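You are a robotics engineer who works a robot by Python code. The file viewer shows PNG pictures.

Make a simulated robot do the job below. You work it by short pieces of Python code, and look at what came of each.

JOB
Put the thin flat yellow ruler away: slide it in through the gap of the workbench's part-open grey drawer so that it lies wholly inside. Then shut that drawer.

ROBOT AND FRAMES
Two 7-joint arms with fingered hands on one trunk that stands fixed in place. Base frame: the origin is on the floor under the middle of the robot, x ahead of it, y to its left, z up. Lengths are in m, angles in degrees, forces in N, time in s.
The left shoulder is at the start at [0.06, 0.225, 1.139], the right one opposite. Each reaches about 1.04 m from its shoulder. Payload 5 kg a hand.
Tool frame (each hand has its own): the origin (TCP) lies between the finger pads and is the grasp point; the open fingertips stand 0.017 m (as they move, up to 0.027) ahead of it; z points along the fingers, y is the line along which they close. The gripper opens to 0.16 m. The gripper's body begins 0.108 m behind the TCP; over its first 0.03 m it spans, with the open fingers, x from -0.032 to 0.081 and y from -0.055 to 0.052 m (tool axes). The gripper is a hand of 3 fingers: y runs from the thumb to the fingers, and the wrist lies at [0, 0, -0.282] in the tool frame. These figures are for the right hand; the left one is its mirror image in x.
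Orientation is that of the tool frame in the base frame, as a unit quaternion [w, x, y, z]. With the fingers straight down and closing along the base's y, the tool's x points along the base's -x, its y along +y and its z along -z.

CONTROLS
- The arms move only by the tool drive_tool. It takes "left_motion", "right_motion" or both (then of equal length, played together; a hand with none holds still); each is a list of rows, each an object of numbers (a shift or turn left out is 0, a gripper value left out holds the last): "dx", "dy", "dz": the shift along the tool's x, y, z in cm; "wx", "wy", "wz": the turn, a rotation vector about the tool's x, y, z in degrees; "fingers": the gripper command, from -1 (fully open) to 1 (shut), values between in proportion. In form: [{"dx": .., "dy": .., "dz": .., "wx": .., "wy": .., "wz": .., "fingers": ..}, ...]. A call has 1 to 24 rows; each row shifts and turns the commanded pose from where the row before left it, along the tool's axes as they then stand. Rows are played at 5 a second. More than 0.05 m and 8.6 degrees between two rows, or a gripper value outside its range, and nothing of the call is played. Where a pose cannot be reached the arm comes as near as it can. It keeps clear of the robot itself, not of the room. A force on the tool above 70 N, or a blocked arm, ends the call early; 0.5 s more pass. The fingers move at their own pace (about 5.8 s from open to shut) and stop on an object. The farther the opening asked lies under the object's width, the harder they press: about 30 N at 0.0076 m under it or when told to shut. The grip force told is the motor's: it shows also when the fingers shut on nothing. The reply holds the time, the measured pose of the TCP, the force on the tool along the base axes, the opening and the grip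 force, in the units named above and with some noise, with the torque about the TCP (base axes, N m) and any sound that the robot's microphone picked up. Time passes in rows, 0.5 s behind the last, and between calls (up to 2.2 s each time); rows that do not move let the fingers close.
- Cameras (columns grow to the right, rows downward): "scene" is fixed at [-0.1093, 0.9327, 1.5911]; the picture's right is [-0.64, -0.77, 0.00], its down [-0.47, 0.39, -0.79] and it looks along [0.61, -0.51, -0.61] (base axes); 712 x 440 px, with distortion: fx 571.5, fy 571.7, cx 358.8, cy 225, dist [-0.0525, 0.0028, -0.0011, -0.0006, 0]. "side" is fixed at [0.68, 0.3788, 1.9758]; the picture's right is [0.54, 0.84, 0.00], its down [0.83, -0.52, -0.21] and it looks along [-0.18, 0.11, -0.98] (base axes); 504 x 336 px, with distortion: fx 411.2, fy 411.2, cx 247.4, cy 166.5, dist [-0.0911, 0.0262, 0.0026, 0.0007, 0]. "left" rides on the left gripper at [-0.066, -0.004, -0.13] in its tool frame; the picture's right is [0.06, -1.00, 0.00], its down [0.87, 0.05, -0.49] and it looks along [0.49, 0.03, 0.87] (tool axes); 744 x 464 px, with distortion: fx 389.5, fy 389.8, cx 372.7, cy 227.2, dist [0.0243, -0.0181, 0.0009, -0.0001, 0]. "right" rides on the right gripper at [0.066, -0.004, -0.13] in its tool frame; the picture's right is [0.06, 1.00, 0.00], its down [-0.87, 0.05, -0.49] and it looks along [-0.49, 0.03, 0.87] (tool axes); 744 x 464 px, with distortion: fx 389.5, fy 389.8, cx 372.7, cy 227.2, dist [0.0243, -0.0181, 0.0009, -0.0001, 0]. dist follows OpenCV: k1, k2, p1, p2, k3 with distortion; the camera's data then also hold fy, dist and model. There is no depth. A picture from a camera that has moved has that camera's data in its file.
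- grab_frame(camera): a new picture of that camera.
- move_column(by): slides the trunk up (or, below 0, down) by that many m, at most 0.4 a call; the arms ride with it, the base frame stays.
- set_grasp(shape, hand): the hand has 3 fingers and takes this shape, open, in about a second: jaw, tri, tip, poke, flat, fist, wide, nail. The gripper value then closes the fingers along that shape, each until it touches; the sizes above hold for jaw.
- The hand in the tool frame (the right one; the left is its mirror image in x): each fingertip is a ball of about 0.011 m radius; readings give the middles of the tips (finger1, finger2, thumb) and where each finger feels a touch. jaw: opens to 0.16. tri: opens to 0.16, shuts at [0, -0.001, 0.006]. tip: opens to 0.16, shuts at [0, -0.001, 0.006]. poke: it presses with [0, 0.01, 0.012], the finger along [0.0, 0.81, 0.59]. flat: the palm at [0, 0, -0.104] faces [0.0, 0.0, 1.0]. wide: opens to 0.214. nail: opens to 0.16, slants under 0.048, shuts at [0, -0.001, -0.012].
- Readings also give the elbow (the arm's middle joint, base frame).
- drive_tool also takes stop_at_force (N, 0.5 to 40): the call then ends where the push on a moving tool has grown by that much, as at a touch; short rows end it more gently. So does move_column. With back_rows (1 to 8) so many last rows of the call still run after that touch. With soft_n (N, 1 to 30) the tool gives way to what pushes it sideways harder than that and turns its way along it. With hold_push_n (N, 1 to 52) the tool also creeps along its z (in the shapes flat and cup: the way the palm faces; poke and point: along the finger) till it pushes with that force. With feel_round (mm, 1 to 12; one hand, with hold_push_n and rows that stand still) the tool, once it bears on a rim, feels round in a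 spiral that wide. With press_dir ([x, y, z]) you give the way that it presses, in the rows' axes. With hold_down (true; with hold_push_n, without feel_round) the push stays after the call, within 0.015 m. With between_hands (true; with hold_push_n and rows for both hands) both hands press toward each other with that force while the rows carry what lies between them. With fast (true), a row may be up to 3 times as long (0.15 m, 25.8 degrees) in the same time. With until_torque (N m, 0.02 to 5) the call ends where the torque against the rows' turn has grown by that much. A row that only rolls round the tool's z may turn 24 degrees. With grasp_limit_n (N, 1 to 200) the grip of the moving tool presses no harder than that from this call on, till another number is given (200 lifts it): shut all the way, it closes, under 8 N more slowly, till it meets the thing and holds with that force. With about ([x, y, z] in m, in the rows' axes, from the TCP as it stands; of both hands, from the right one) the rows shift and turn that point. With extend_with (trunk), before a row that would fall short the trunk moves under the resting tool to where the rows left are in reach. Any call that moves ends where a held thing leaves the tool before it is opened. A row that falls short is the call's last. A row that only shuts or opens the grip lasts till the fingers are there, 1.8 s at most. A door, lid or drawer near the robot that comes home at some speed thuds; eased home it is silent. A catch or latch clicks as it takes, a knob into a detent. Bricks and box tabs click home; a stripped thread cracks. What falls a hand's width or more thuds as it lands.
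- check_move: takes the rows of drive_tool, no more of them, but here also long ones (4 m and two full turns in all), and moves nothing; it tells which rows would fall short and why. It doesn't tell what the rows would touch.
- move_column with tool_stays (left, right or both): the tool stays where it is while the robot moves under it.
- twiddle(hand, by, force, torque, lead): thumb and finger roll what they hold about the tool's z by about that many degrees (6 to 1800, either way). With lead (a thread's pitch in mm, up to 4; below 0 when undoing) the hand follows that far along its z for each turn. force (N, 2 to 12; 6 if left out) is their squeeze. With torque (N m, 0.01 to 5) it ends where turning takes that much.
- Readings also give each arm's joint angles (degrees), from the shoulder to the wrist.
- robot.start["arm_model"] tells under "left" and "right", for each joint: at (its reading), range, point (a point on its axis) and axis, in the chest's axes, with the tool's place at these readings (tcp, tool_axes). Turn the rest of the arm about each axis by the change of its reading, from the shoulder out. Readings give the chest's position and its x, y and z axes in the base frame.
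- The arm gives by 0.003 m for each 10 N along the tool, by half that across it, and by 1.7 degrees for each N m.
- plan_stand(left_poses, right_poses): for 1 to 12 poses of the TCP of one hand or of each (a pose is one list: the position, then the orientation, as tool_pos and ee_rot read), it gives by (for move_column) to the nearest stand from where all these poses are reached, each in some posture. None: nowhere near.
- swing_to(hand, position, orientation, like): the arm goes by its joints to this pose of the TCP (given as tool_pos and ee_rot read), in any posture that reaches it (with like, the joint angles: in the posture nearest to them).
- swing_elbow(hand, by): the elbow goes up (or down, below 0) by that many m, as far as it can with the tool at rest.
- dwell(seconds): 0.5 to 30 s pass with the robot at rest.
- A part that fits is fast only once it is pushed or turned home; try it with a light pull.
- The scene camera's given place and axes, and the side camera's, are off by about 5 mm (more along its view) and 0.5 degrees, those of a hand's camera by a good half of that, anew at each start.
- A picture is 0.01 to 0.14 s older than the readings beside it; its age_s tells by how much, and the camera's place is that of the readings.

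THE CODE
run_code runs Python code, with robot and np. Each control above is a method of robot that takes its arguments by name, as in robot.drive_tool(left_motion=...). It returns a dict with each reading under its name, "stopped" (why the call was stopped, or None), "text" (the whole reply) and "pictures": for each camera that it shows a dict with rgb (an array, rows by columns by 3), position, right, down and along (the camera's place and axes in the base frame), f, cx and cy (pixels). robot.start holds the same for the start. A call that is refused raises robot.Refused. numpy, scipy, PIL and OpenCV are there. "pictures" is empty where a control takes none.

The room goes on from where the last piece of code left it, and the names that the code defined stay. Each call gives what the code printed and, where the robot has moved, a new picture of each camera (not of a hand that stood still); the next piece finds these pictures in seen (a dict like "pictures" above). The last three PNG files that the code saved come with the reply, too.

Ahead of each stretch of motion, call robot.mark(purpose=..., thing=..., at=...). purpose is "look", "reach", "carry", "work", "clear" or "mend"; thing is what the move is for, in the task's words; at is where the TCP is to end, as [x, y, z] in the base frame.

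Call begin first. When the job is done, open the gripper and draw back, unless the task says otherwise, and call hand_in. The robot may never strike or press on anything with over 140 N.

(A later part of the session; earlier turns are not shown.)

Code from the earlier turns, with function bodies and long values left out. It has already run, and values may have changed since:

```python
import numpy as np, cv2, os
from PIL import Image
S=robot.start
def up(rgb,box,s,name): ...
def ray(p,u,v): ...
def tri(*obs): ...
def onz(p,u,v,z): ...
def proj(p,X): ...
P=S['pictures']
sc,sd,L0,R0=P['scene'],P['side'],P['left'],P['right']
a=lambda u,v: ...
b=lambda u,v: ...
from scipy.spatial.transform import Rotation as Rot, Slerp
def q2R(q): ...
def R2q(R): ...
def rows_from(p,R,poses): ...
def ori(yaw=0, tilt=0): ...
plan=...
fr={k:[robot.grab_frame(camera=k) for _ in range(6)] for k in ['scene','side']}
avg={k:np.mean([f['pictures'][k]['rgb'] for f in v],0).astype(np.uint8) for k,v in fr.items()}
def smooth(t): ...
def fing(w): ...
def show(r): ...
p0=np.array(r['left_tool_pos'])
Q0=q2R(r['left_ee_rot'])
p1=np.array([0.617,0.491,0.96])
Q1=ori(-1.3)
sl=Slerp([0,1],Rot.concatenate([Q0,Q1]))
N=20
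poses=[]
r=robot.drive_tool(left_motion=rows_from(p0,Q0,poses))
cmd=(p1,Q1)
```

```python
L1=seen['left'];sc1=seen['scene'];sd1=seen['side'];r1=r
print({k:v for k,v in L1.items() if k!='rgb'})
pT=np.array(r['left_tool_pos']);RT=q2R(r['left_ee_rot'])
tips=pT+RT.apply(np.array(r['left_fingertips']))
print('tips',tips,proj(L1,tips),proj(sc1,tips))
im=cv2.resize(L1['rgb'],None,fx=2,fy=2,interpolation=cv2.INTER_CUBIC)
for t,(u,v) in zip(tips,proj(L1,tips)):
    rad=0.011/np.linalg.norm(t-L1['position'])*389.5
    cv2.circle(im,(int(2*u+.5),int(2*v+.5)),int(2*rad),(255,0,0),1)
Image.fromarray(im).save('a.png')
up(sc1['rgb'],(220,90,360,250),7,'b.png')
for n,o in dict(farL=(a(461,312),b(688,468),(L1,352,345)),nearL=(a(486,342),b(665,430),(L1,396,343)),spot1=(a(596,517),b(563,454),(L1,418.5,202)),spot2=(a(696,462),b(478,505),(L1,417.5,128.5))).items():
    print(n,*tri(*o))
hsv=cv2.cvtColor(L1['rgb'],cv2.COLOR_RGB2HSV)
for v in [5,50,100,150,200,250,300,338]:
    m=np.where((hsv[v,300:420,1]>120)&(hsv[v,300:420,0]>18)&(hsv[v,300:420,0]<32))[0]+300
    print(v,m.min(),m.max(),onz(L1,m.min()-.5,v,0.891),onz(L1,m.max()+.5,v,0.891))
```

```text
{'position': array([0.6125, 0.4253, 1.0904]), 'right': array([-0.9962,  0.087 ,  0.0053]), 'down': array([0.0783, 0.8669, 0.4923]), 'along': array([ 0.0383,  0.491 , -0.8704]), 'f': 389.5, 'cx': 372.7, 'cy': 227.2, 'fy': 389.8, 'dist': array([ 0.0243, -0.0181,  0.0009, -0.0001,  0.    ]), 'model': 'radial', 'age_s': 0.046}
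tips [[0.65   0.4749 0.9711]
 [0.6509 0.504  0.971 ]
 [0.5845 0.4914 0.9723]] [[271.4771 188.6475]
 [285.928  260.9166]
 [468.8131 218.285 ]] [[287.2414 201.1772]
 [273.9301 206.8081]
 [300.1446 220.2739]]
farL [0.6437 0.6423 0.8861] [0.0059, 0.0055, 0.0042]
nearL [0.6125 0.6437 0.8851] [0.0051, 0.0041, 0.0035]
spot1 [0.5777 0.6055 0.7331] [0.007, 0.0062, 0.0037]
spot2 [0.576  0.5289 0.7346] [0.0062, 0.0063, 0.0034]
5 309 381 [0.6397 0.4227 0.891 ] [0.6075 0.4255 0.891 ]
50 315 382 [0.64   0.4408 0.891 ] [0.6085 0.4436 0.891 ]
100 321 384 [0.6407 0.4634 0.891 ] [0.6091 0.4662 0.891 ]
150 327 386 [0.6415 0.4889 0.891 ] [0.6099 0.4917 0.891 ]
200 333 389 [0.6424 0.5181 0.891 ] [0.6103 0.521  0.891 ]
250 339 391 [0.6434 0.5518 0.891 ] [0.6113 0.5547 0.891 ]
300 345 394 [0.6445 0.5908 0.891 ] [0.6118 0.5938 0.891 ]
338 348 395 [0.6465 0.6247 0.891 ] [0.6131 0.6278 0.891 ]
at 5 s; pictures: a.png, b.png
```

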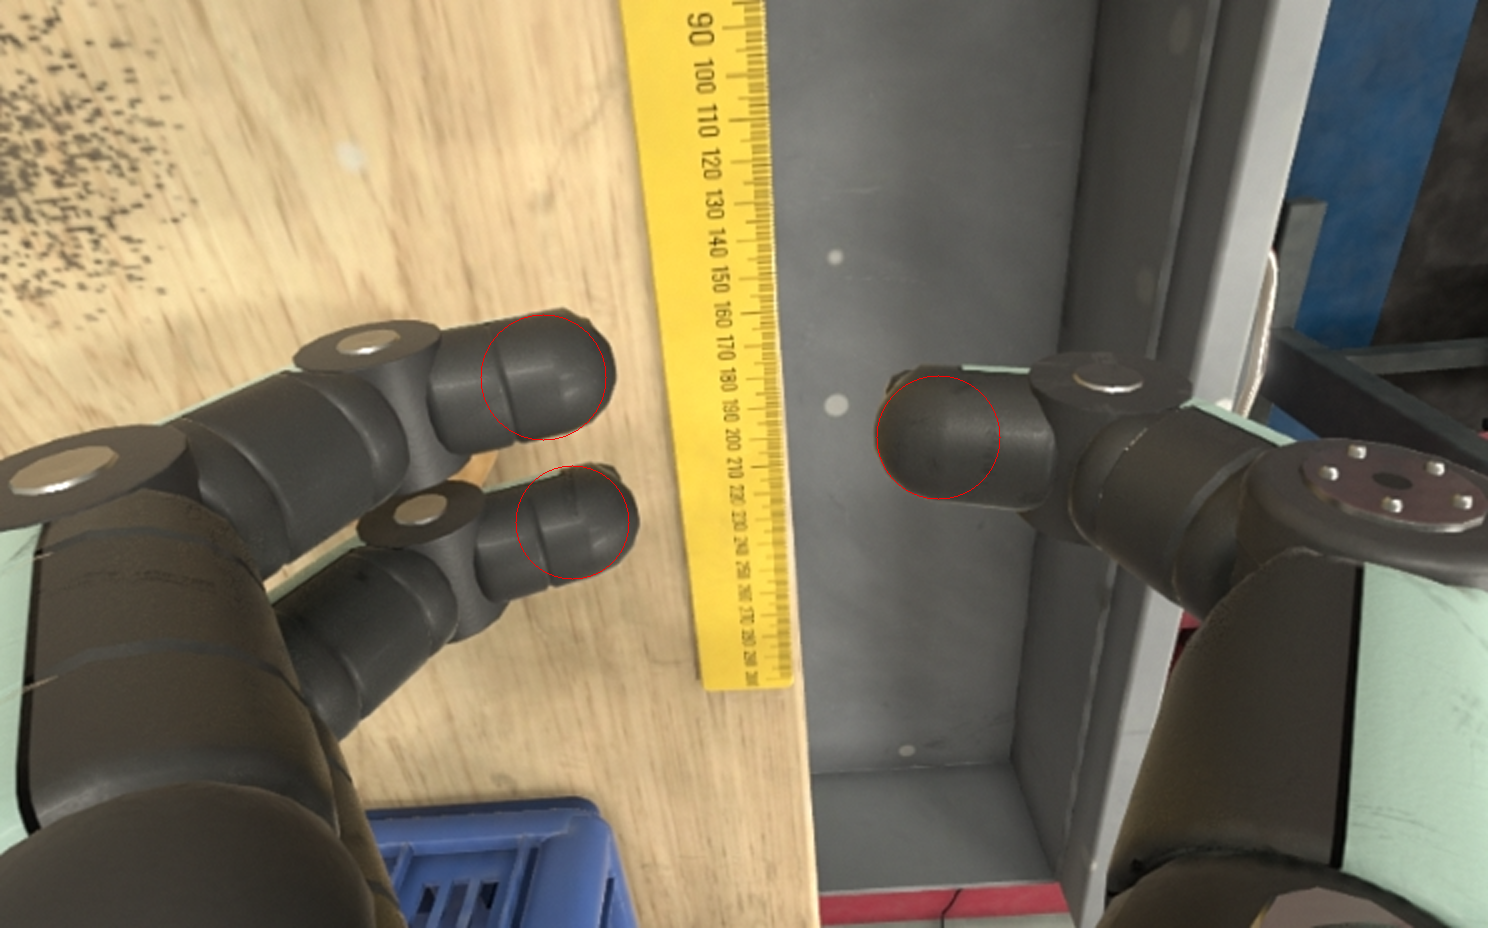

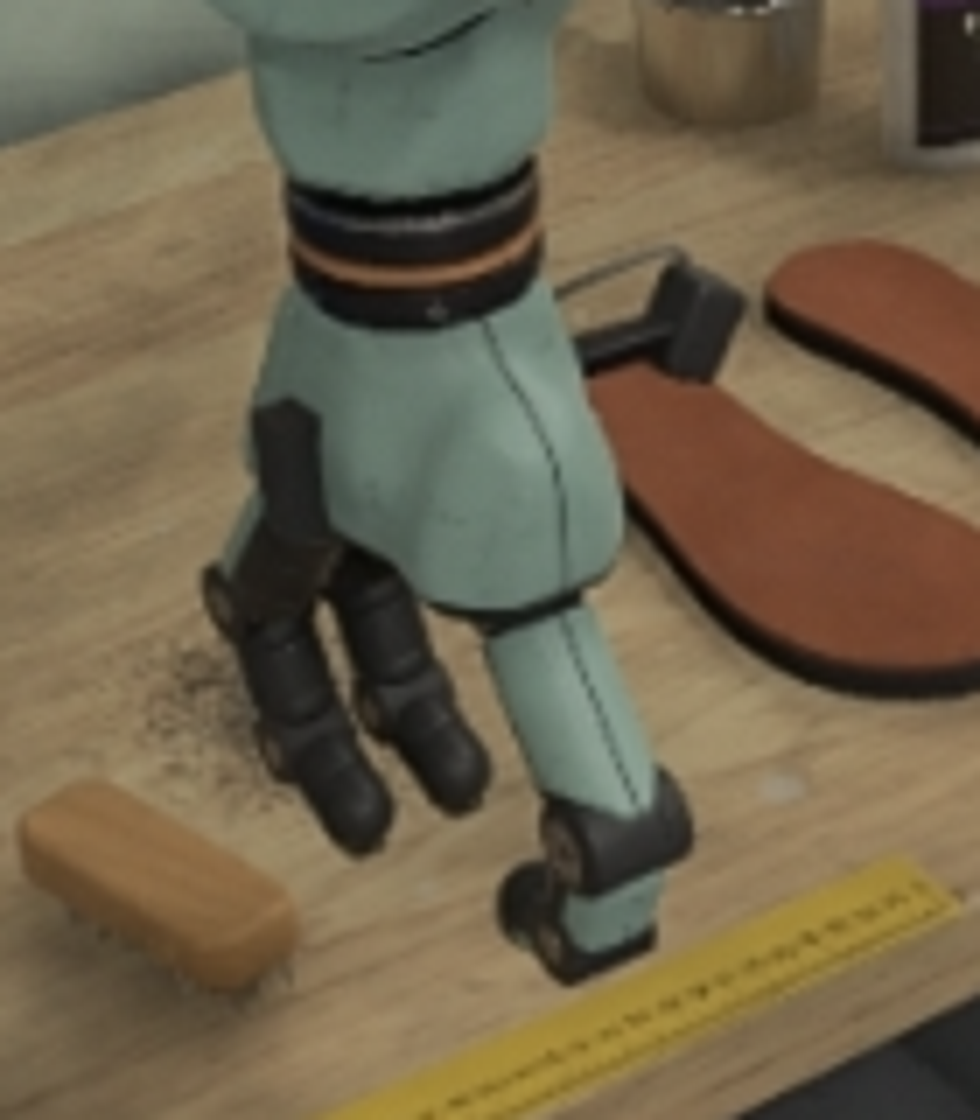

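```python
from scipy.optimize import least_squares
l=lambda u,v:(L1,(u+.5)/2-.5,(v+.5)/2-.5)
s7=lambda u,v:(sc1,220+(u+.5)/7-.5,90+(v+.5)/7-.5)
a7=lambda u,v:(sc,200+(u+.5)/7-.5,200+(v+.5)/7-.5)
b8=lambda u,v:(sd,200+(u+.5)/8-.5,165+(v+.5)/8-.5)
l0=lambda u,v:(L0,(u+.5)/2-.5,(v+.5)/2-.5)
r4=lambda u,v:(R0,480+(u+.5)/4-.5,(v+.5)/4-.5)
for p,n,R in [(sc,'sc',None),(sc1,'sc',None),(sd,'sd',None),(sd1,'sd',None),(L0,'L',q2R(S['left_ee_rot'])),(L1,'L',RT),(R0,'R',None)]:
    p['n']=n;p['R']=R if R is not None else Rot.identity()
feat=dict(farL=(a7(94,516),b8(976,178),l(704,691)),nearL=(a7(154,591),b8(928,99),l(793,688)),farR=(a7(1044,84),b8(186,660)),nearR=(a7(1103,138),b8(133,577)),
 spot1=(a(596,517),b8(727,147),l(836,405)),spot2=(a(696,462),b8(556,250),l(835,257)),spot3=(b(811,236),l(907,750),l0(119,32)),
 frontR_out=(a(1127,275),b(65,530),l0(1175,152),r4(603,17)),frontR_in=(a(1112,265),b(75,547),l0(1179,120),r4(577,95)),frontL_out=(b(805,76),l0(10,228)),frontL_in=(b(815,95),l0(0,199)),
 spotTop=(a(755,491),l0(604,183),l(1196,407)),benchspot=(a7(922,18),b(338,775)),bspot2=(l(351,157),b8(607,667),s7(428,888)),cornerL=((sc,22,386),b(1063,166)),
 buckle=((sc,330+594/4,120+26/4),(R0,184,259)),penend=((sc,330+574/4,120+95/4),(R0,260,218)),espot=((sc,330+637/4,120+133/4),(R0,248,176)))
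known=[(tips[0],l(551,374)),(tips[1],l(582,522)),(tips[2],l(937,435)),(tips[0],s7(456,776)),(tips[1],s7(358,820)),(tips[2],s7(533,903))]
names=['sc','sd','L','R'];sig=dict(sc=(.005,.5),sd=(.005,.5),L=(.003,.3),R=(.003,.3))
def fix(p,x):
    i=names.index(p['n']);t=p['R'].apply(x[6*i:6*i+3]);w=Rot.from_rotvec(p['R'].apply(np.radians(x[6*i+3:6*i+6])))
    q=dict(p);q['position']=p['position']+t
    for k in ['right','down','along']:q[k]=w.apply(p[k])
    return q
X0=np.array([tri(*o)[0] for o in feat.values()])
def res(x):
    e=[]
    for i,n in enumerate(names): e+=list(x[6*i:6*i+3]/sig[n][0])+list(x[6*i+3:6*i+6]/sig[n][1])
    for X,o in zip(x[24:].reshape(-1,3),feat.values()):
        for p,u,v in o:e+=list((proj(fix(p,x),X)[0]-[u,v])/0.6)
    for X,(p,u,v) in known:e+=list((proj(fix(p,x),X)[0]-[u,v])/(2 if p['n']=='L' else .7))
    return np.array(e)
sol=least_squares(res,np.r_[np.zeros(24),X0.ravel()],loss='soft_l1',x_scale='jac');cal=sol.x[:24]
print(cal.reshape(4,6),np.std(sol.fun))
F=dict(zip(feat,sol.x[24:].reshape(-1,3)))
for k,v in F.items():print(k,v)
def ontoolx(o,x):
    c,d=ray(fix(o[0],cal),o[1],o[2]);c=RT.inv().apply(c-pT);d=RT.inv().apply(d);return c+d*(x-c[0])/d[0]
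print('f PIP',ontoolx(l(63,470),-.028),ontoolx(s7(217,603),.028))
print('f DIP',ontoolx(l(370,344),-.027),ontoolx(s7(272,755),.027),ontoolx(l(295,362),-.026),ontoolx(l(440,332),-.026))
print('t PIP',ontoolx(l(1393,480),-.015),ontoolx(s7(565,852),.015),ontoolx(l(1250,480),-.014))
print('t DIP',ontoolx(l(1108,378),-.013),ontoolx(s7(548,945),.013),ontoolx(l(1190,390),-.012))
Lc=fix(L1,cal)
zt=F['farL'][2]
for n,(u,v) in {90:(700,30),100:(705,76),150:(721,277),200:(732,436),250:(742,572),300:(752,678)}.items():print(n,onz(Lc,u/2,v/2,zt))
print('edges',onz(Lc,326.5,150,zt),onz(Lc,386.5,150,zt))
scc=fix(sc,cal)
def onx(p,u,v,x):
    o,d=ray(p,u,v);return o+d*(x-o[0])/d[0]
print('edge bottom',onx(scc,*a7(700,440)[1:],0.607))
```

```text
[[-0.0027 -0.0015  0.0007 -0.2684  0.267   0.0964]
 [ 0.0005 -0.0006  0.0001 -0.0258 -0.3971  0.3316]
 [-0.0018  0.001  -0.0034  0.1193  0.0305 -0.1786]
 [-0.0014 -0.001  -0.0006 -0.0074  0.0952 -0.7799]] 0.8490125059458996
farL [0.6459 0.6408 0.8843]
nearL [0.6128 0.6427 0.8838]
farR [0.6389 0.3302 0.8838]
nearR [0.6081 0.3313 0.8823]
spot1 [0.5791 0.604  0.7289]
spot2 [0.5775 0.5265 0.7294]
spot3 [0.539  0.8655 0.7327]
frontR_out [0.4488 0.2579 0.8348]
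frontR_in [0.4645 0.2582 0.8335]
frontL_out [0.4484 0.8887 0.8447]
frontL_in [0.4637 0.8866 0.8443]
spotTop [0.4554 0.5646 0.8334]
benchspot [0.6912 0.3348 0.8813]
bspot2 [0.7148 0.4474 0.8821]
cornerL [0.6064 0.9876 0.8827]
buckle [ 0.7219 -0.1794  0.8787]
penend [ 0.6598 -0.0862  0.8876]
espot [ 0.618  -0.0974  0.8758]
f PIP [-0.028   0.0727 -0.0609] [ 0.028   0.0733 -0.0625]
f DIP [-0.027   0.0548 -0.0241] [ 0.027   0.0544 -0.024 ] [-0.026   0.0649 -0.0272] [-0.026   0.0467 -0.0177]
t PIP [-0.015  -0.0762 -0.0566] [ 0.015  -0.0713 -0.0594] [-0.014  -0.0618 -0.0536]
t DIP [-0.013  -0.0584 -0.0206] [ 0.013  -0.0567 -0.0212] [-0.012  -0.0695 -0.0244]
90 [0.6229 0.4265 0.8843]
100 [0.6228 0.4363 0.8843]
150 [0.6239 0.4857 0.8843]
200 [0.6254 0.535  0.8843]
250 [0.6269 0.5871 0.8843]
300 [0.6274 0.6361 0.8843]
edges [0.6433 0.4905 0.8843] [0.6101 0.4934 0.8843]
edge bottom [0.607  0.4788 0.8472]
at 5 s; pictures: none, as the robot has not moved
```

```python
from scipy.interpolate import PchipInterpolator
def chain(x,js):
    o=[]
    for A,B in zip(js[:-1],js[1:]):
        for t in np.linspace(0,1,8):
            y,z,rr=np.array(A)*(1-t)+np.array(B)*t;o.append((x,y,z,rr))
    return o
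def box(xs,ys,zs,n=6,rr=0):
    return [(x,y,z,rr) for x in np.linspace(*xs,n) for y in np.linspace(*ys,n) for z in np.linspace(*zs,n)]
fj=[(.038,-.115,.015),(.073,-.0615,.016),(.0546,-.024,.014),(.032,-.012,.013)]
HAND=np.array(chain(.0147,fj)+chain(-.0147,fj)+chain(0,[(-.04,-.11,.017),(-.075,-.057,.018),(-.058,-.021,.015),(-.034,-.013,.014)])
  +box((-.025,.025),(-.047,.047),(-.157,-.114),rr=.01)+[(0,0,z,.042) for z in np.linspace(-.17,-.26,8)]+[(0,0,-.282,.065)]+box((-.085,-.03),(-.025,.02),(-.155,-.11),4))
RUL=np.array([(x,y,0.001,0.001) for x in np.linspace(-.045,.265,63) for y in (-.016,.016)])
OB=dict(slab=((.607,-.5,.843),(1.2,1,.883)),rail=((.64,-.5,.82),(1.2,1,.85)),front=((.446,.255,.72),(.47,.89,.837)),sideR=((.46,.26,.72),(1,.28,.82)),sideL=((.46,.865,.72),(1,.89,.82)),floor=((.46,.26,.71),(1,.89,.73)),handle=((.40,.51,.77),(.45,.65,.795)))
def clear(pts,p,R,ob=None):
    W=p+R.apply(pts[:,:3]);o={}
    for k,(lo,hi) in (ob or OB).items():
        d=np.maximum(np.array(lo)-W,W-np.array(hi));dist=np.linalg.norm(np.maximum(d,0),axis=1)+np.minimum(d.max(1),0)
        o[k]=round(float((dist-pts[:,3]).min())*1000)
    return {k:v for k,v in o.items() if v<40}
def ori2(yaw,dip): return ori(yaw)*Rot.from_euler('y',-dip,degrees=True)
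print(ori2(0,10).apply([1,0,0]))
def spline(ts,W,N):
    f=PchipInterpolator(ts,np.array(W,float));return [f(t) for t in np.linspace(ts[0],ts[-1],N+1)[1:]]
W=[[.618,.376,.885,-1.3,0],[.57,.376,.885,-1.3,0],[.53,.385,.872,-5,9],[.52,.40,.848,-25,14],[.524,.42,.825,-52,13],[.535,.435,.785,-74,8],[.545,.44,.742,-80,1.5]]
for w in spline(range(len(W)),W,24):
    R=ori2(w[3],w[4]);print(w,clear(HAND,w[:3],R),'| ruler',clear(RUL,w[:3],R))
print(robot.check_move(left_motion=rows_from(*cmd,[(w[:3],ori2(w[3],w[4])) for w in W]))['text'])
up(L1['rgb'],(230,130,530,310),4,'a.png')
g=np.clip(avg['scene'].astype(float)*2.2,0,255).astype(np.uint8).copy()
for x in [.6,.65,.7,.75,.8]:
    q=proj(scc,np.array([[x,.3,.73],[x,.85,.73]])).astype(int);cv2.line(g,tuple(q[0]),tuple(q[1]),(255,0,0),1)
up(g,(60,170,480,440),3,'b.png')
```

```text
[ 0.      0.9848 -0.1736]
[ 0.6052  0.376   0.885  -1.3     0.    ] {'slab': 1, 'rail': 34} | ruler {'slab': 0, 'rail': 35}
[ 0.593  0.376  0.885 -1.3    0.   ] {'slab': 1, 'rail': 36} | ruler {'slab': 0}
[ 0.5812  0.376   0.885  -1.3     0.    ] {'slab': 1} | ruler {'slab': 3}
[ 0.57   0.376  0.885 -1.3    0.   ] {'slab': 2} | ruler {'slab': 14}
[ 0.5584  0.3769  0.8838 -1.5854  1.1049] {'slab': 5} | ruler {'slab': 24}
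[ 0.5465  0.3791  0.8806 -2.3694  3.6964] {'slab': 7} | ruler {'slab': 33}
[ 0.5365  0.382   0.8764 -3.5437  6.6897] {'slab': 8} | ruler {'slab': 37}
[ 0.53   0.385  0.872 -5.     9.   ] {'slab': 9, 'front': 39} | ruler {}
[ 0.5262  0.3881  0.867  -7.926  10.6853] {'slab': 9, 'front': 33} | ruler {'slab': 38}
[  0.523    0.3918   0.8608 -12.9083  12.3036] {'slab': 8, 'front': 27} | ruler {'slab': 35}
[  0.5208   0.3958   0.8543 -18.9363  13.5201] {'slab': 5, 'front': 20} | ruler {'slab': 33, 'rail': 34, 'front': 33}
[  0.52    0.4     0.848 -25.     14.   ] {'slab': 3, 'front': 15} | ruler {'slab': 32, 'rail': 29, 'front': 26}
[  0.5203   0.4047   0.8425 -31.3137  13.9219] {'slab': 0, 'front': 11} | ruler {'slab': 32, 'rail': 25, 'front': 20}
[  0.5213   0.41     0.8372 -38.3417  13.7083] {'slab': -1, 'front': 7} | ruler {'slab': 32, 'rail': 23, 'front': 14}
[  0.5225   0.4153   0.8316 -45.4489  13.3906] {'slab': -2, 'front': 6} | ruler {'slab': 34, 'rail': 23, 'front': 10, 'floor': 38}
[  0.524   0.42    0.825 -52.     13.   ] {'slab': 0, 'front': 9} | ruler {'slab': 38, 'rail': 25, 'front': 8, 'floor': 33}
[  0.5261   0.4244   0.8166 -58.405   12.2493] {'slab': 3, 'front': 14} | ruler {'rail': 29, 'front': 9, 'floor': 28}
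[  0.5289   0.4287   0.8065 -64.852   10.9982] {'slab': 7, 'front': 22} | ruler {'rail': 35, 'front': 11, 'floor': 24}
[  0.5321   0.4324   0.7957 -70.3731   9.498 ] {'slab': 11, 'front': 29} | ruler {'front': 14, 'floor': 20}
[  0.535   0.435   0.785 -74.      8.   ] {'slab': 13, 'front': 34} | ruler {'front': 17, 'floor': 16}
[  0.5376   0.4368   0.7745 -76.2634   6.5294] {'slab': 12, 'front': 38} | ruler {'front': 19, 'floor': 12}
[  0.5401   0.4384   0.7639 -78.1786   4.9497] {'slab': 13, 'floor': 32} | ruler {'front': 22, 'floor': 9}
[  0.5426   0.4396   0.753  -79.5045   3.2702] {'slab': 14, 'front': 31, 'floor': 21} | ruler {'front': 24, 'floor': 6}
[  0.545   0.44    0.742 -80.      1.5  ] {'slab': 16, 'front': 17, 'floor': 11} | ruler {'front': 27, 'floor': 3}
every row is in reach
left fingertips at the last pose, as now bent (base frame): [[0.537, 0.406, 0.754], [0.567, 0.411, 0.753], [0.54, 0.474, 0.755]]
at 5 s; pictures: scene, side, a.png, b.png
```

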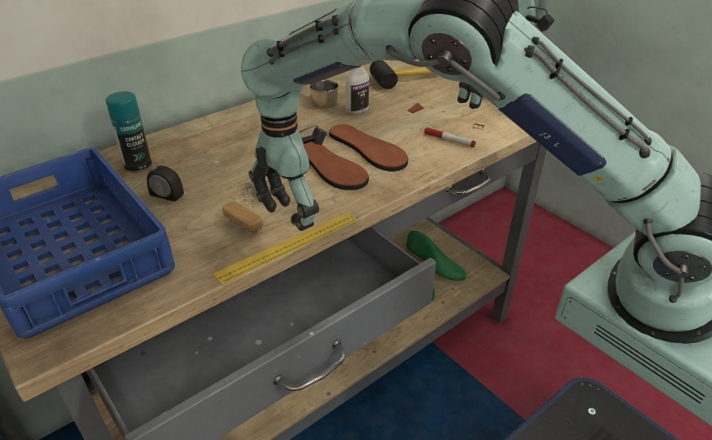

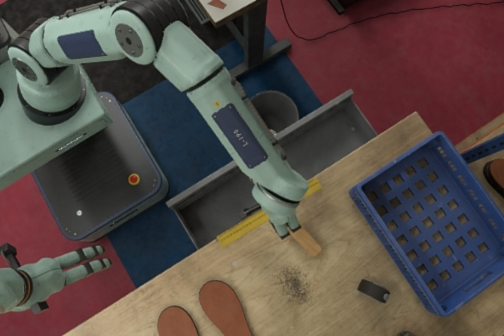

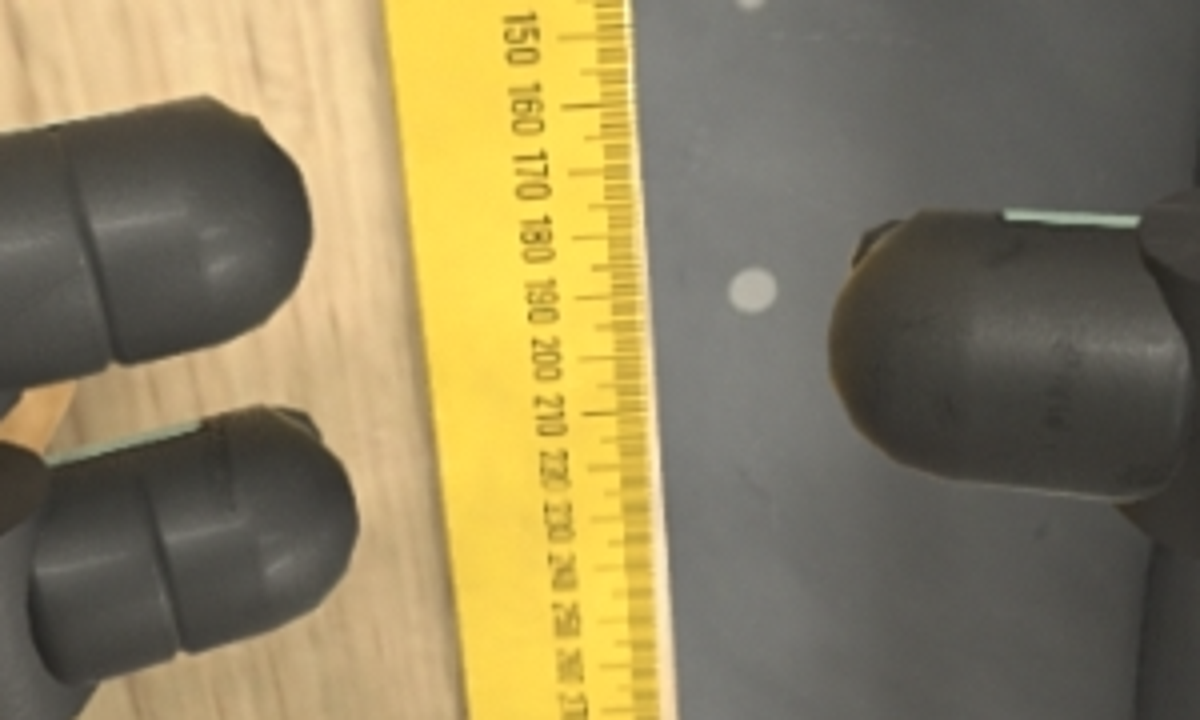

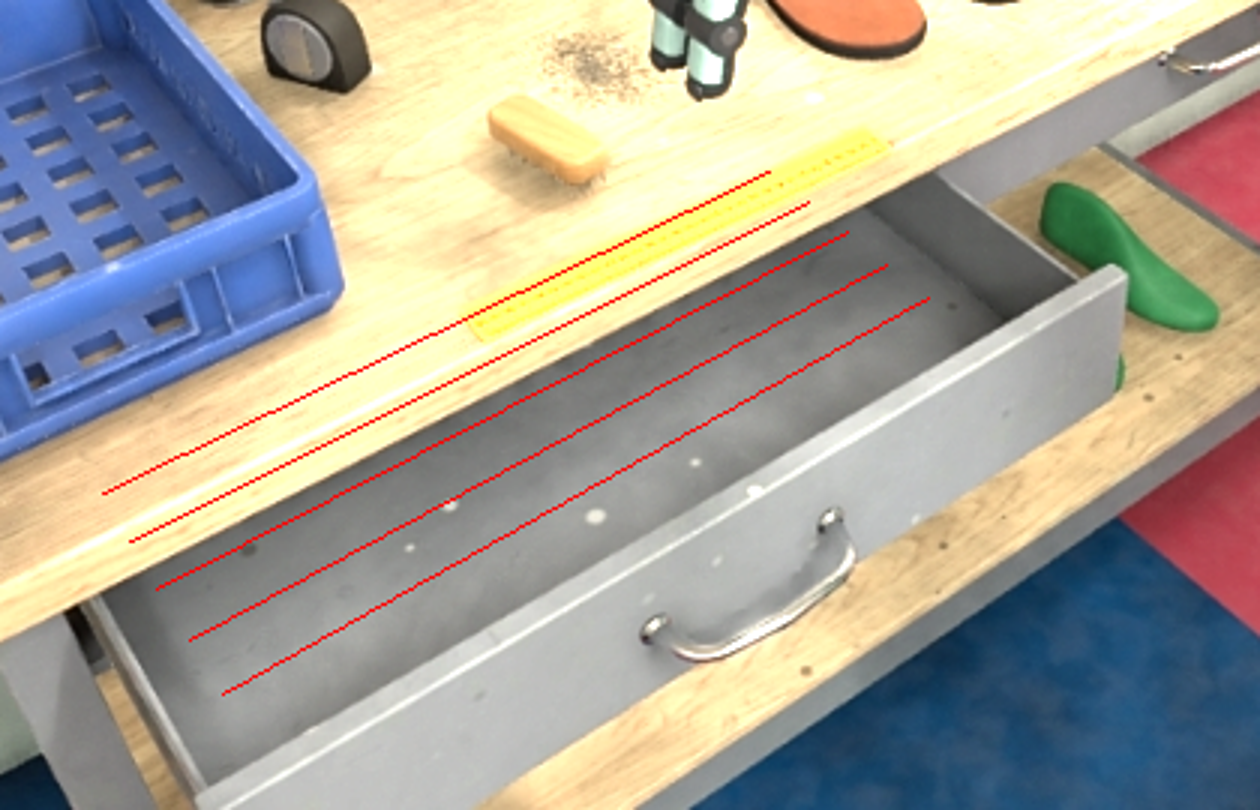

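```python
print('bench back corner',onz(scc,430,45,.882),'front',onz(scc,583,108,.882))
robot.mark(purpose='reach',thing='yellow ruler',at=[0.620,0.378,0.885])
p0=np.array(r1['left_tool_pos']);Q0=q2R(r1['left_ee_rot'])
p1=np.array([0.620,0.378,0.893]);Q1=ori(-1.3)
sl=Slerp([0,1],Rot.concatenate([Q0,Q1]))
N=9;poses=[]
for i in range(1,N+1):
    s=smooth(i/N);c=np.array([p1[0],p1[1]+.015,0.935])
    poses.append(((1-s)**2*p0+2*s*(1-s)*c+s*s*p1,sl(s)))
r=robot.drive_tool(left_motion=rows_from(p0,Q0,poses));show(r)
def handcam(r,p=None):
    p=dict(p or r['pictures']['left']);p['n']='L';p['R']=q2R(r['left_ee_rot']);return fix(p,cal)
L2=handcam(r);r2=r
hsv=cv2.cvtColor(L2['rgb'],cv2.COLOR_RGB2HSV)
for v in [50,100,130,310,350,400,440]:
    m=np.where((hsv[v,250:480,1]>120)&(hsv[v,250:480,0]>18)&(hsv[v,250:480,0]<32))[0]+250
    if len(m):print(v,m.min(),m.max(),onz(L2,m.min()-.5,v,0.884),onz(L2,m.max()+.5,v,0.884))
up(L2['rgb'],(0,0,744,464),2,'a.png')
up(r['pictures']['scene']['rgb'],(270,150,400,260),8,'b.png')
```

```text
bench back corner [ 1.2194 -0.5017  0.882 ] front [ 0.6059 -0.4925  0.882 ]
stopped None
t 8.2
left_tool_pos [0.6202, 0.3791, 0.8937]
left_ee_rot [0.001, 0.715, 0.699, 0.0]
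left_ft_force [-0.1, 0.3, 0.1]
left_moment [-0.01, -0.02, 0.03]
left_gripper_width 0.0431
left_grip_force 0.2
left_fingertips [[-0.0146, 0.0321, -0.0119], [0.0145, 0.0323, -0.0118], [0.0002, -0.0338, -0.0129]]
left_joint angles [20.4, 39.3, 10.2, 91.9, -50.2, 58.4, -6.8]
Traceback (most recent call last):
  File "code8", line 14, in <module>
    L2=handcam(r);r2=r
  File "code8", line 13, in handcam
    p=dict(p or r['pictures']['left']);p['n']='L';p['R']=q2R(r['left_ee_rot']);return fix(p,cal)
                ~~~~~~~~~~~~~^^^^^^^^
KeyError: 'left'
at 8 s; pictures: scene, left, side
```

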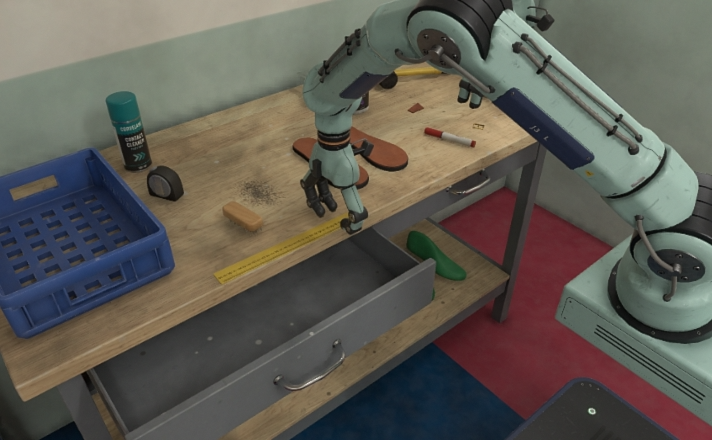

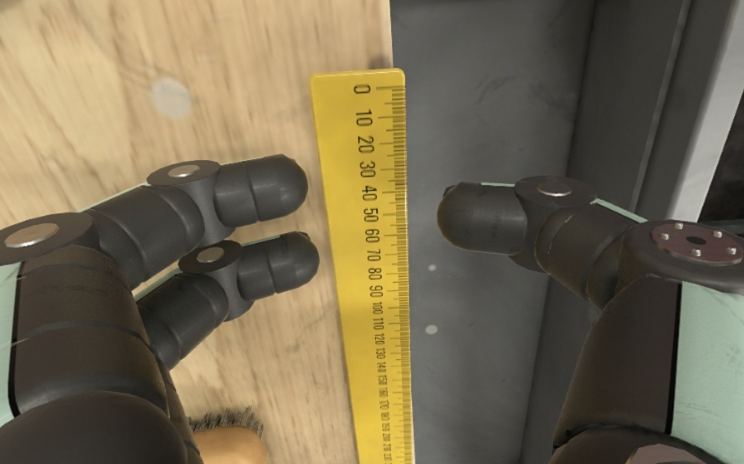

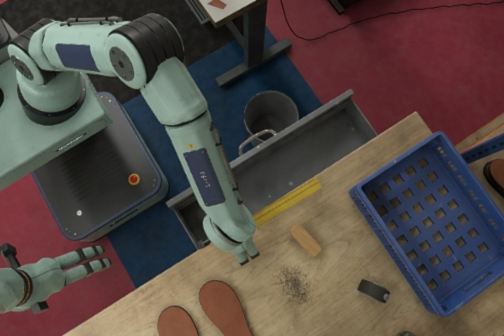

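```python
L2=handcam(r,seen['left']);r2=r
hsv=cv2.cvtColor(L2['rgb'],cv2.COLOR_RGB2HSV)
for v in [85,100,130,200,250,310,350,400,440]:
    m=np.where((hsv[v,290:480,1]>140)&(hsv[v,290:480,0]>18)&(hsv[v,290:480,0]<32))[0]+290
    if len(m):print(v,m.min(),m.max(),onz(L2,m.min()-.5,v,0.884),onz(L2,m.max()+.5,v,0.884))
print('90',tri((Lc,349.8,14.8),(L2,376.5,291.5)),'100',tri((Lc,352.3,37.8),(L2,378,308)))
print('spots',tri((Lc,417.8,202.3),(L2,431.5,329.5)),tri((Lc,417.3,128.3),(L2,432,267.5)))
print('edge',onz(L2,391,10,.882),onz(L2,393,60,.882),'end',onz(L2,357,71,.884))
print('front inner',onz(L2,720,20,.835),onz(L2,685,170,.835),'outer',onz(L2,742,70,.835),onz(L2,710,185,.835))
up(L2['rgb'],(200,30,560,310),4,'a.png')
up(seen['scene']['rgb'],(270,150,400,260),8,'b.png')
```

```text
85 309 403 [0.6391 0.3332 0.884 ] [0.606  0.3359 0.884 ]
100 311 403 [0.6392 0.3382 0.884 ] [0.6062 0.341  0.884 ]
130 315 404 [0.6395 0.349  0.884 ] [0.6063 0.3517 0.884 ]
200 324 403 [0.6403 0.3775 0.884 ] [0.6079 0.3802 0.884 ]
250 331 405 [0.6407 0.4016 0.884 ] [0.6081 0.4043 0.884 ]
310 339 407 [0.6415 0.4356 0.884 ] [0.6086 0.4384 0.884 ]
350 344 408 [0.6422 0.4621 0.884 ] [0.6092 0.4649 0.884 ]
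400 351 409 [0.6429 0.5007 0.884 ] [0.6101 0.5035 0.884 ]
440 355 410 [0.6445 0.537  0.884 ] [0.6109 0.5399 0.884 ]
90 (array([0.6228, 0.4265, 0.8835]), [0.0002, 0.0002]) 100 (array([0.6228, 0.4362, 0.8837]), [0.0002, 0.0002])
spots (array([0.5784, 0.6049, 0.7272]), [0.0004, 0.0004]) (array([0.5769, 0.5274, 0.7268]), [0.0003, 0.0003])
edge [0.6089 0.3128 0.882 ] [0.6091 0.3278 0.882 ] end [0.6217 0.33   0.884 ]
front inner [0.4644 0.3287 0.835 ] [0.4589 0.3987 0.835 ] outer [0.4472 0.3505 0.835 ] [0.4431 0.4084 0.835 ]
at 8 s; pictures: a.png, b.png
```

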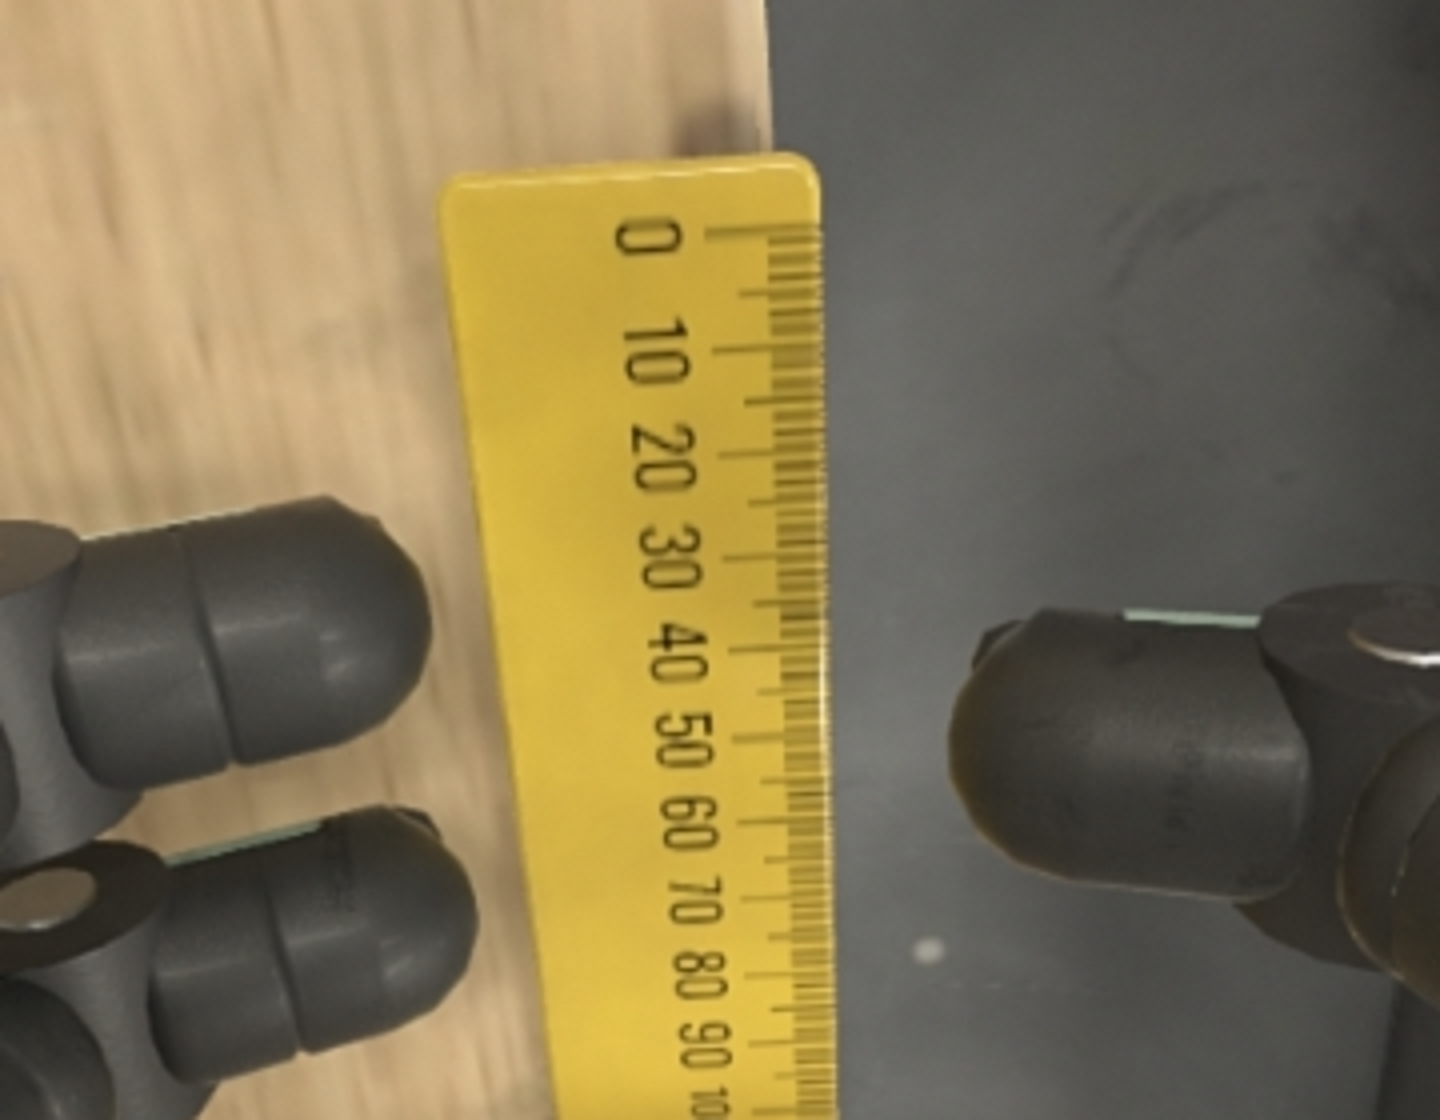

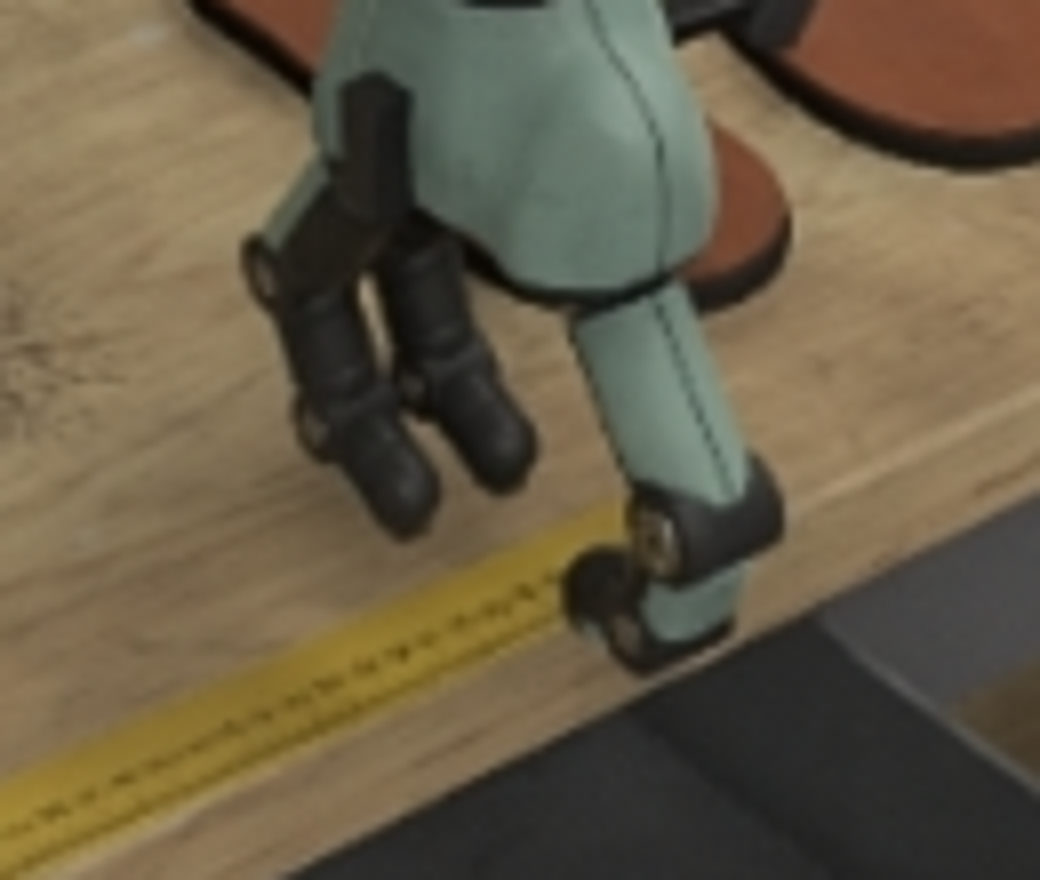

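```python
robot.mark(purpose='reach',thing='yellow ruler',at=[0.620,0.379,0.884])
r=robot.drive_tool(left_motion=[dict(dz=0.3)]+[dict(dz=0)]*4,hold_push_n=3);show(r)
print(r['text'][-400:])
if r['left_ft_force'][2]>1.2 and r['left_tool_pos'][2]<0.889:
    r=robot.drive_tool(left_motion=[dict(fingers=1)]*5,hold_push_n=3,grasp_limit_n=5);print(r['text'])
```

```text
stopped None
t 9.5
left_tool_pos [0.6214, 0.3795, 0.8847]
left_ee_rot [0.001, 0.715, 0.699, 0.0]
left_ft_force [0.6, -0.7, 0.5]
left_moment [-0.01, -0.01, 0.01]
left_gripper_width 0.0431
left_grip_force 0.2
left_fingertips [[-0.0146, 0.0321, -0.0119], [0.0145, 0.0323, -0.0118], [0.0002, -0.0338, -0.0129]]
left_joint angles [20.5, 40.0, 10.0, 92.0, -50.3, 57.4, -6.3]
0902, 0.0071], [-0.0145, 0.0905, 0.0066], [0.0003, -0.092, 0.0051]]
right_joint angles: [-37.0, 33.4, -3.3, 88.8, -39.5, 83.0, -72.8]
right_elbow: [0.2629, -0.1902, 1.486]
left joints allow a turn about the tool's z of: [170.0, -260.0]
trunk travel left (down, up): [-0.527, 0.063]
chest position: [0.0004, 0.0011, 1.1392]
chest axes: [[1.0, 0.0, -0.0002], [0.0, 1.0, -0.0001], [0.0002, 0.0001, 1.0]]
at 10 s; pictures: scene, left, side
```

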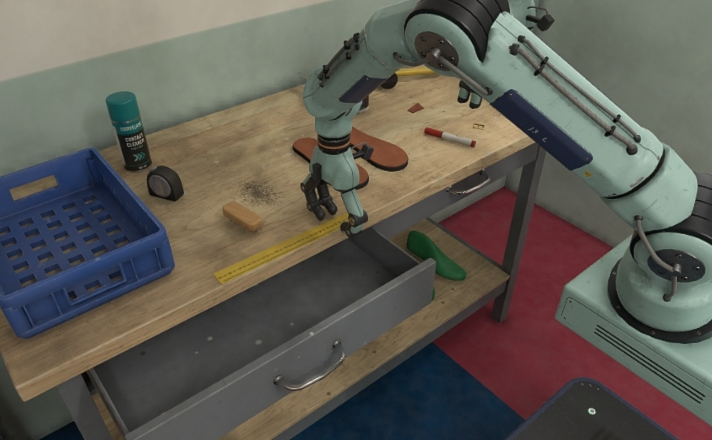

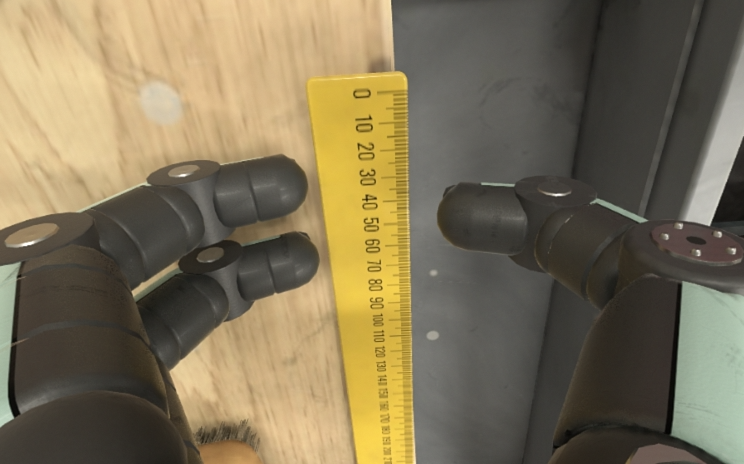

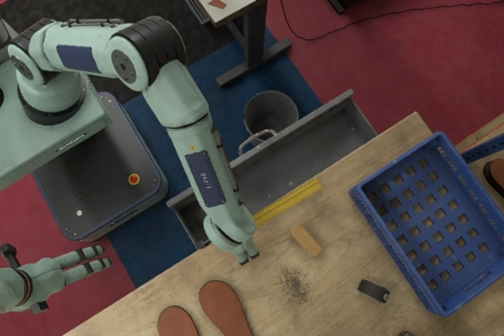

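```python
def lt(r): print('\n'.join(x for x in r['text'].split('\n') if not x.startswith(('right_','chest','trunk'))))
lt(r)
r=robot.drive_tool(left_motion=[dict(dy=-0.12)]+[dict(dz=0)]*4,hold_push_n=3);lt(r)
if r['left_ft_force'][2]>1.5:
    r=robot.drive_tool(left_motion=[dict(fingers=1)]*5,hold_push_n=3,grasp_limit_n=5);lt(r)
```

```text
t: 9.5
left_tool_pos: [0.6214, 0.3795, 0.8847]
left_ee_rot: [0.001, 0.715, 0.699, 0.0]
left_ft_force: [0.6, -0.7, 0.5]
left_mean force: [0.22, 0.52, -0.26]
left_moment: [-0.01, -0.01, 0.01]
left_gripper_width: 0.0431
left_grip_force: 0.2
left_shape: nail
left_fingertips: [[-0.0146, 0.0321, -0.0119], [0.0145, 0.0323, -0.0118], [0.0002, -0.0338, -0.0129]]
left_joint angles: [20.5, 40.0, 10.0, 92.0, -50.3, 57.4, -6.3]
left_elbow: [0.3342, 0.4085, 1.3737]
left joints allow a turn about the tool's z of: [170.0, -260.0]
t: 10.8
left_tool_pos: [0.6181, 0.3788, 0.8791]
left_ee_rot: [0.001, 0.715, 0.699, 0.0]
left_ft_force: [-0.1, 0.0, 1.0]
left_mean force: [0.02, -0.02, 0.31]
left_moment: [0.01, 0.01, 0.01]
left_gripper_width: 0.0431
left_grip_force: 0.0
left_shape: nail
left_fingertips: [[-0.0146, 0.0321, -0.0119], [0.0145, 0.0323, -0.0118], [0.0002, -0.0338, -0.0129]]
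left_joint angles: [20.6, 40.4, 9.8, 92.4, -50.3, 56.5, -5.8]
left_elbow: [0.3342, 0.4103, 1.3692]
left joints allow a turn about the tool's z of: [170.0, -260.0]
at 11 s; pictures: scene, left, side
```

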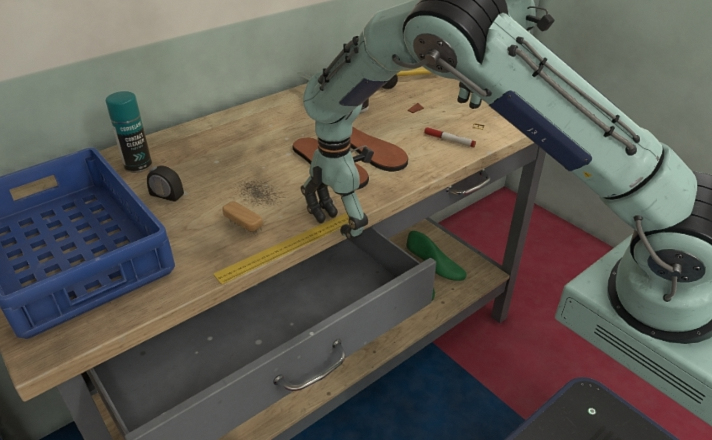

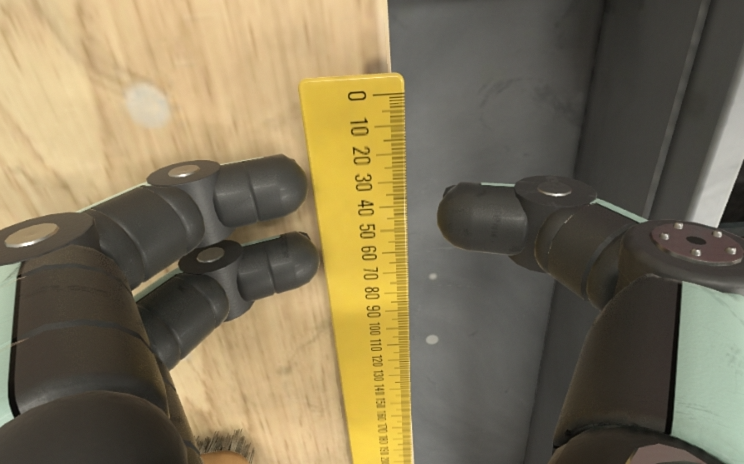

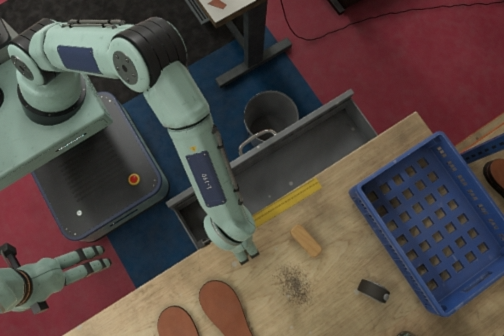

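```python
L3=handcam(r,seen['left']);r3=r
def ortho(p,z,xs,ys):
    X,Y=np.meshgrid(xs,ys);uv=proj(p,np.stack([X.ravel(),Y.ravel(),np.full(X.size,z)],1)).reshape(*X.shape,2).astype(np.float32)
    g=cv2.cvtColor(p['rgb'],cv2.COLOR_RGB2GRAY).astype(np.float32)
    o=cv2.remap(g,uv[...,0],uv[...,1],cv2.INTER_LINEAR);return cv2.GaussianBlur(o,(0,0),1)-cv2.GaussianBlur(o,(0,0),8)
def sweep(pa,pb,xs,ys,zs):
    out=[]
    for z in zs:
        A=ortho(pa,z,xs,ys);out.append(max(np.corrcoef(A.ravel(),ortho(pb,z,xs+d,ys).ravel())[0,1] for d in np.arange(-.001,.0011,.0005)))
    i=np.argmax(out);return round(zs[i],4),round(out[i],2)
zs=np.arange(.87,.89,.0005)
for pb in (L2,L3):
    print('ruler',sweep(Lc,pb,np.arange(.612,.632,.0005),np.arange(.425,.46,.0005),zs))
print('bench spot',tri((L2,171.5,97),(L3,148,104)),tri((L2,171.5,97),(scc,)+a7(922,18)[1:]))
print('corner',tri((L2,310,73.5),(scc,)+a7(1044,84)[1:]))
up(L3['rgb'],(100,30,560,310),3,'a.png')
up(seen['scene']['rgb'],(290,180,390,260),10,'b.png')
```

```text
ruler (np.float64(0.8835), np.float64(0.97))
ruler (np.float64(0.882), np.float64(0.97))
bench spot (array([0.6829, 0.3309, 0.8943]), [0.0009, 0.0009]) (array([0.6905, 0.3342, 0.8807]), [0.0009, 0.0009])
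corner (array([0.638 , 0.3295, 0.884 ]), [0.0, 0.0])
at 11 s; pictures: a.png, b.png
```

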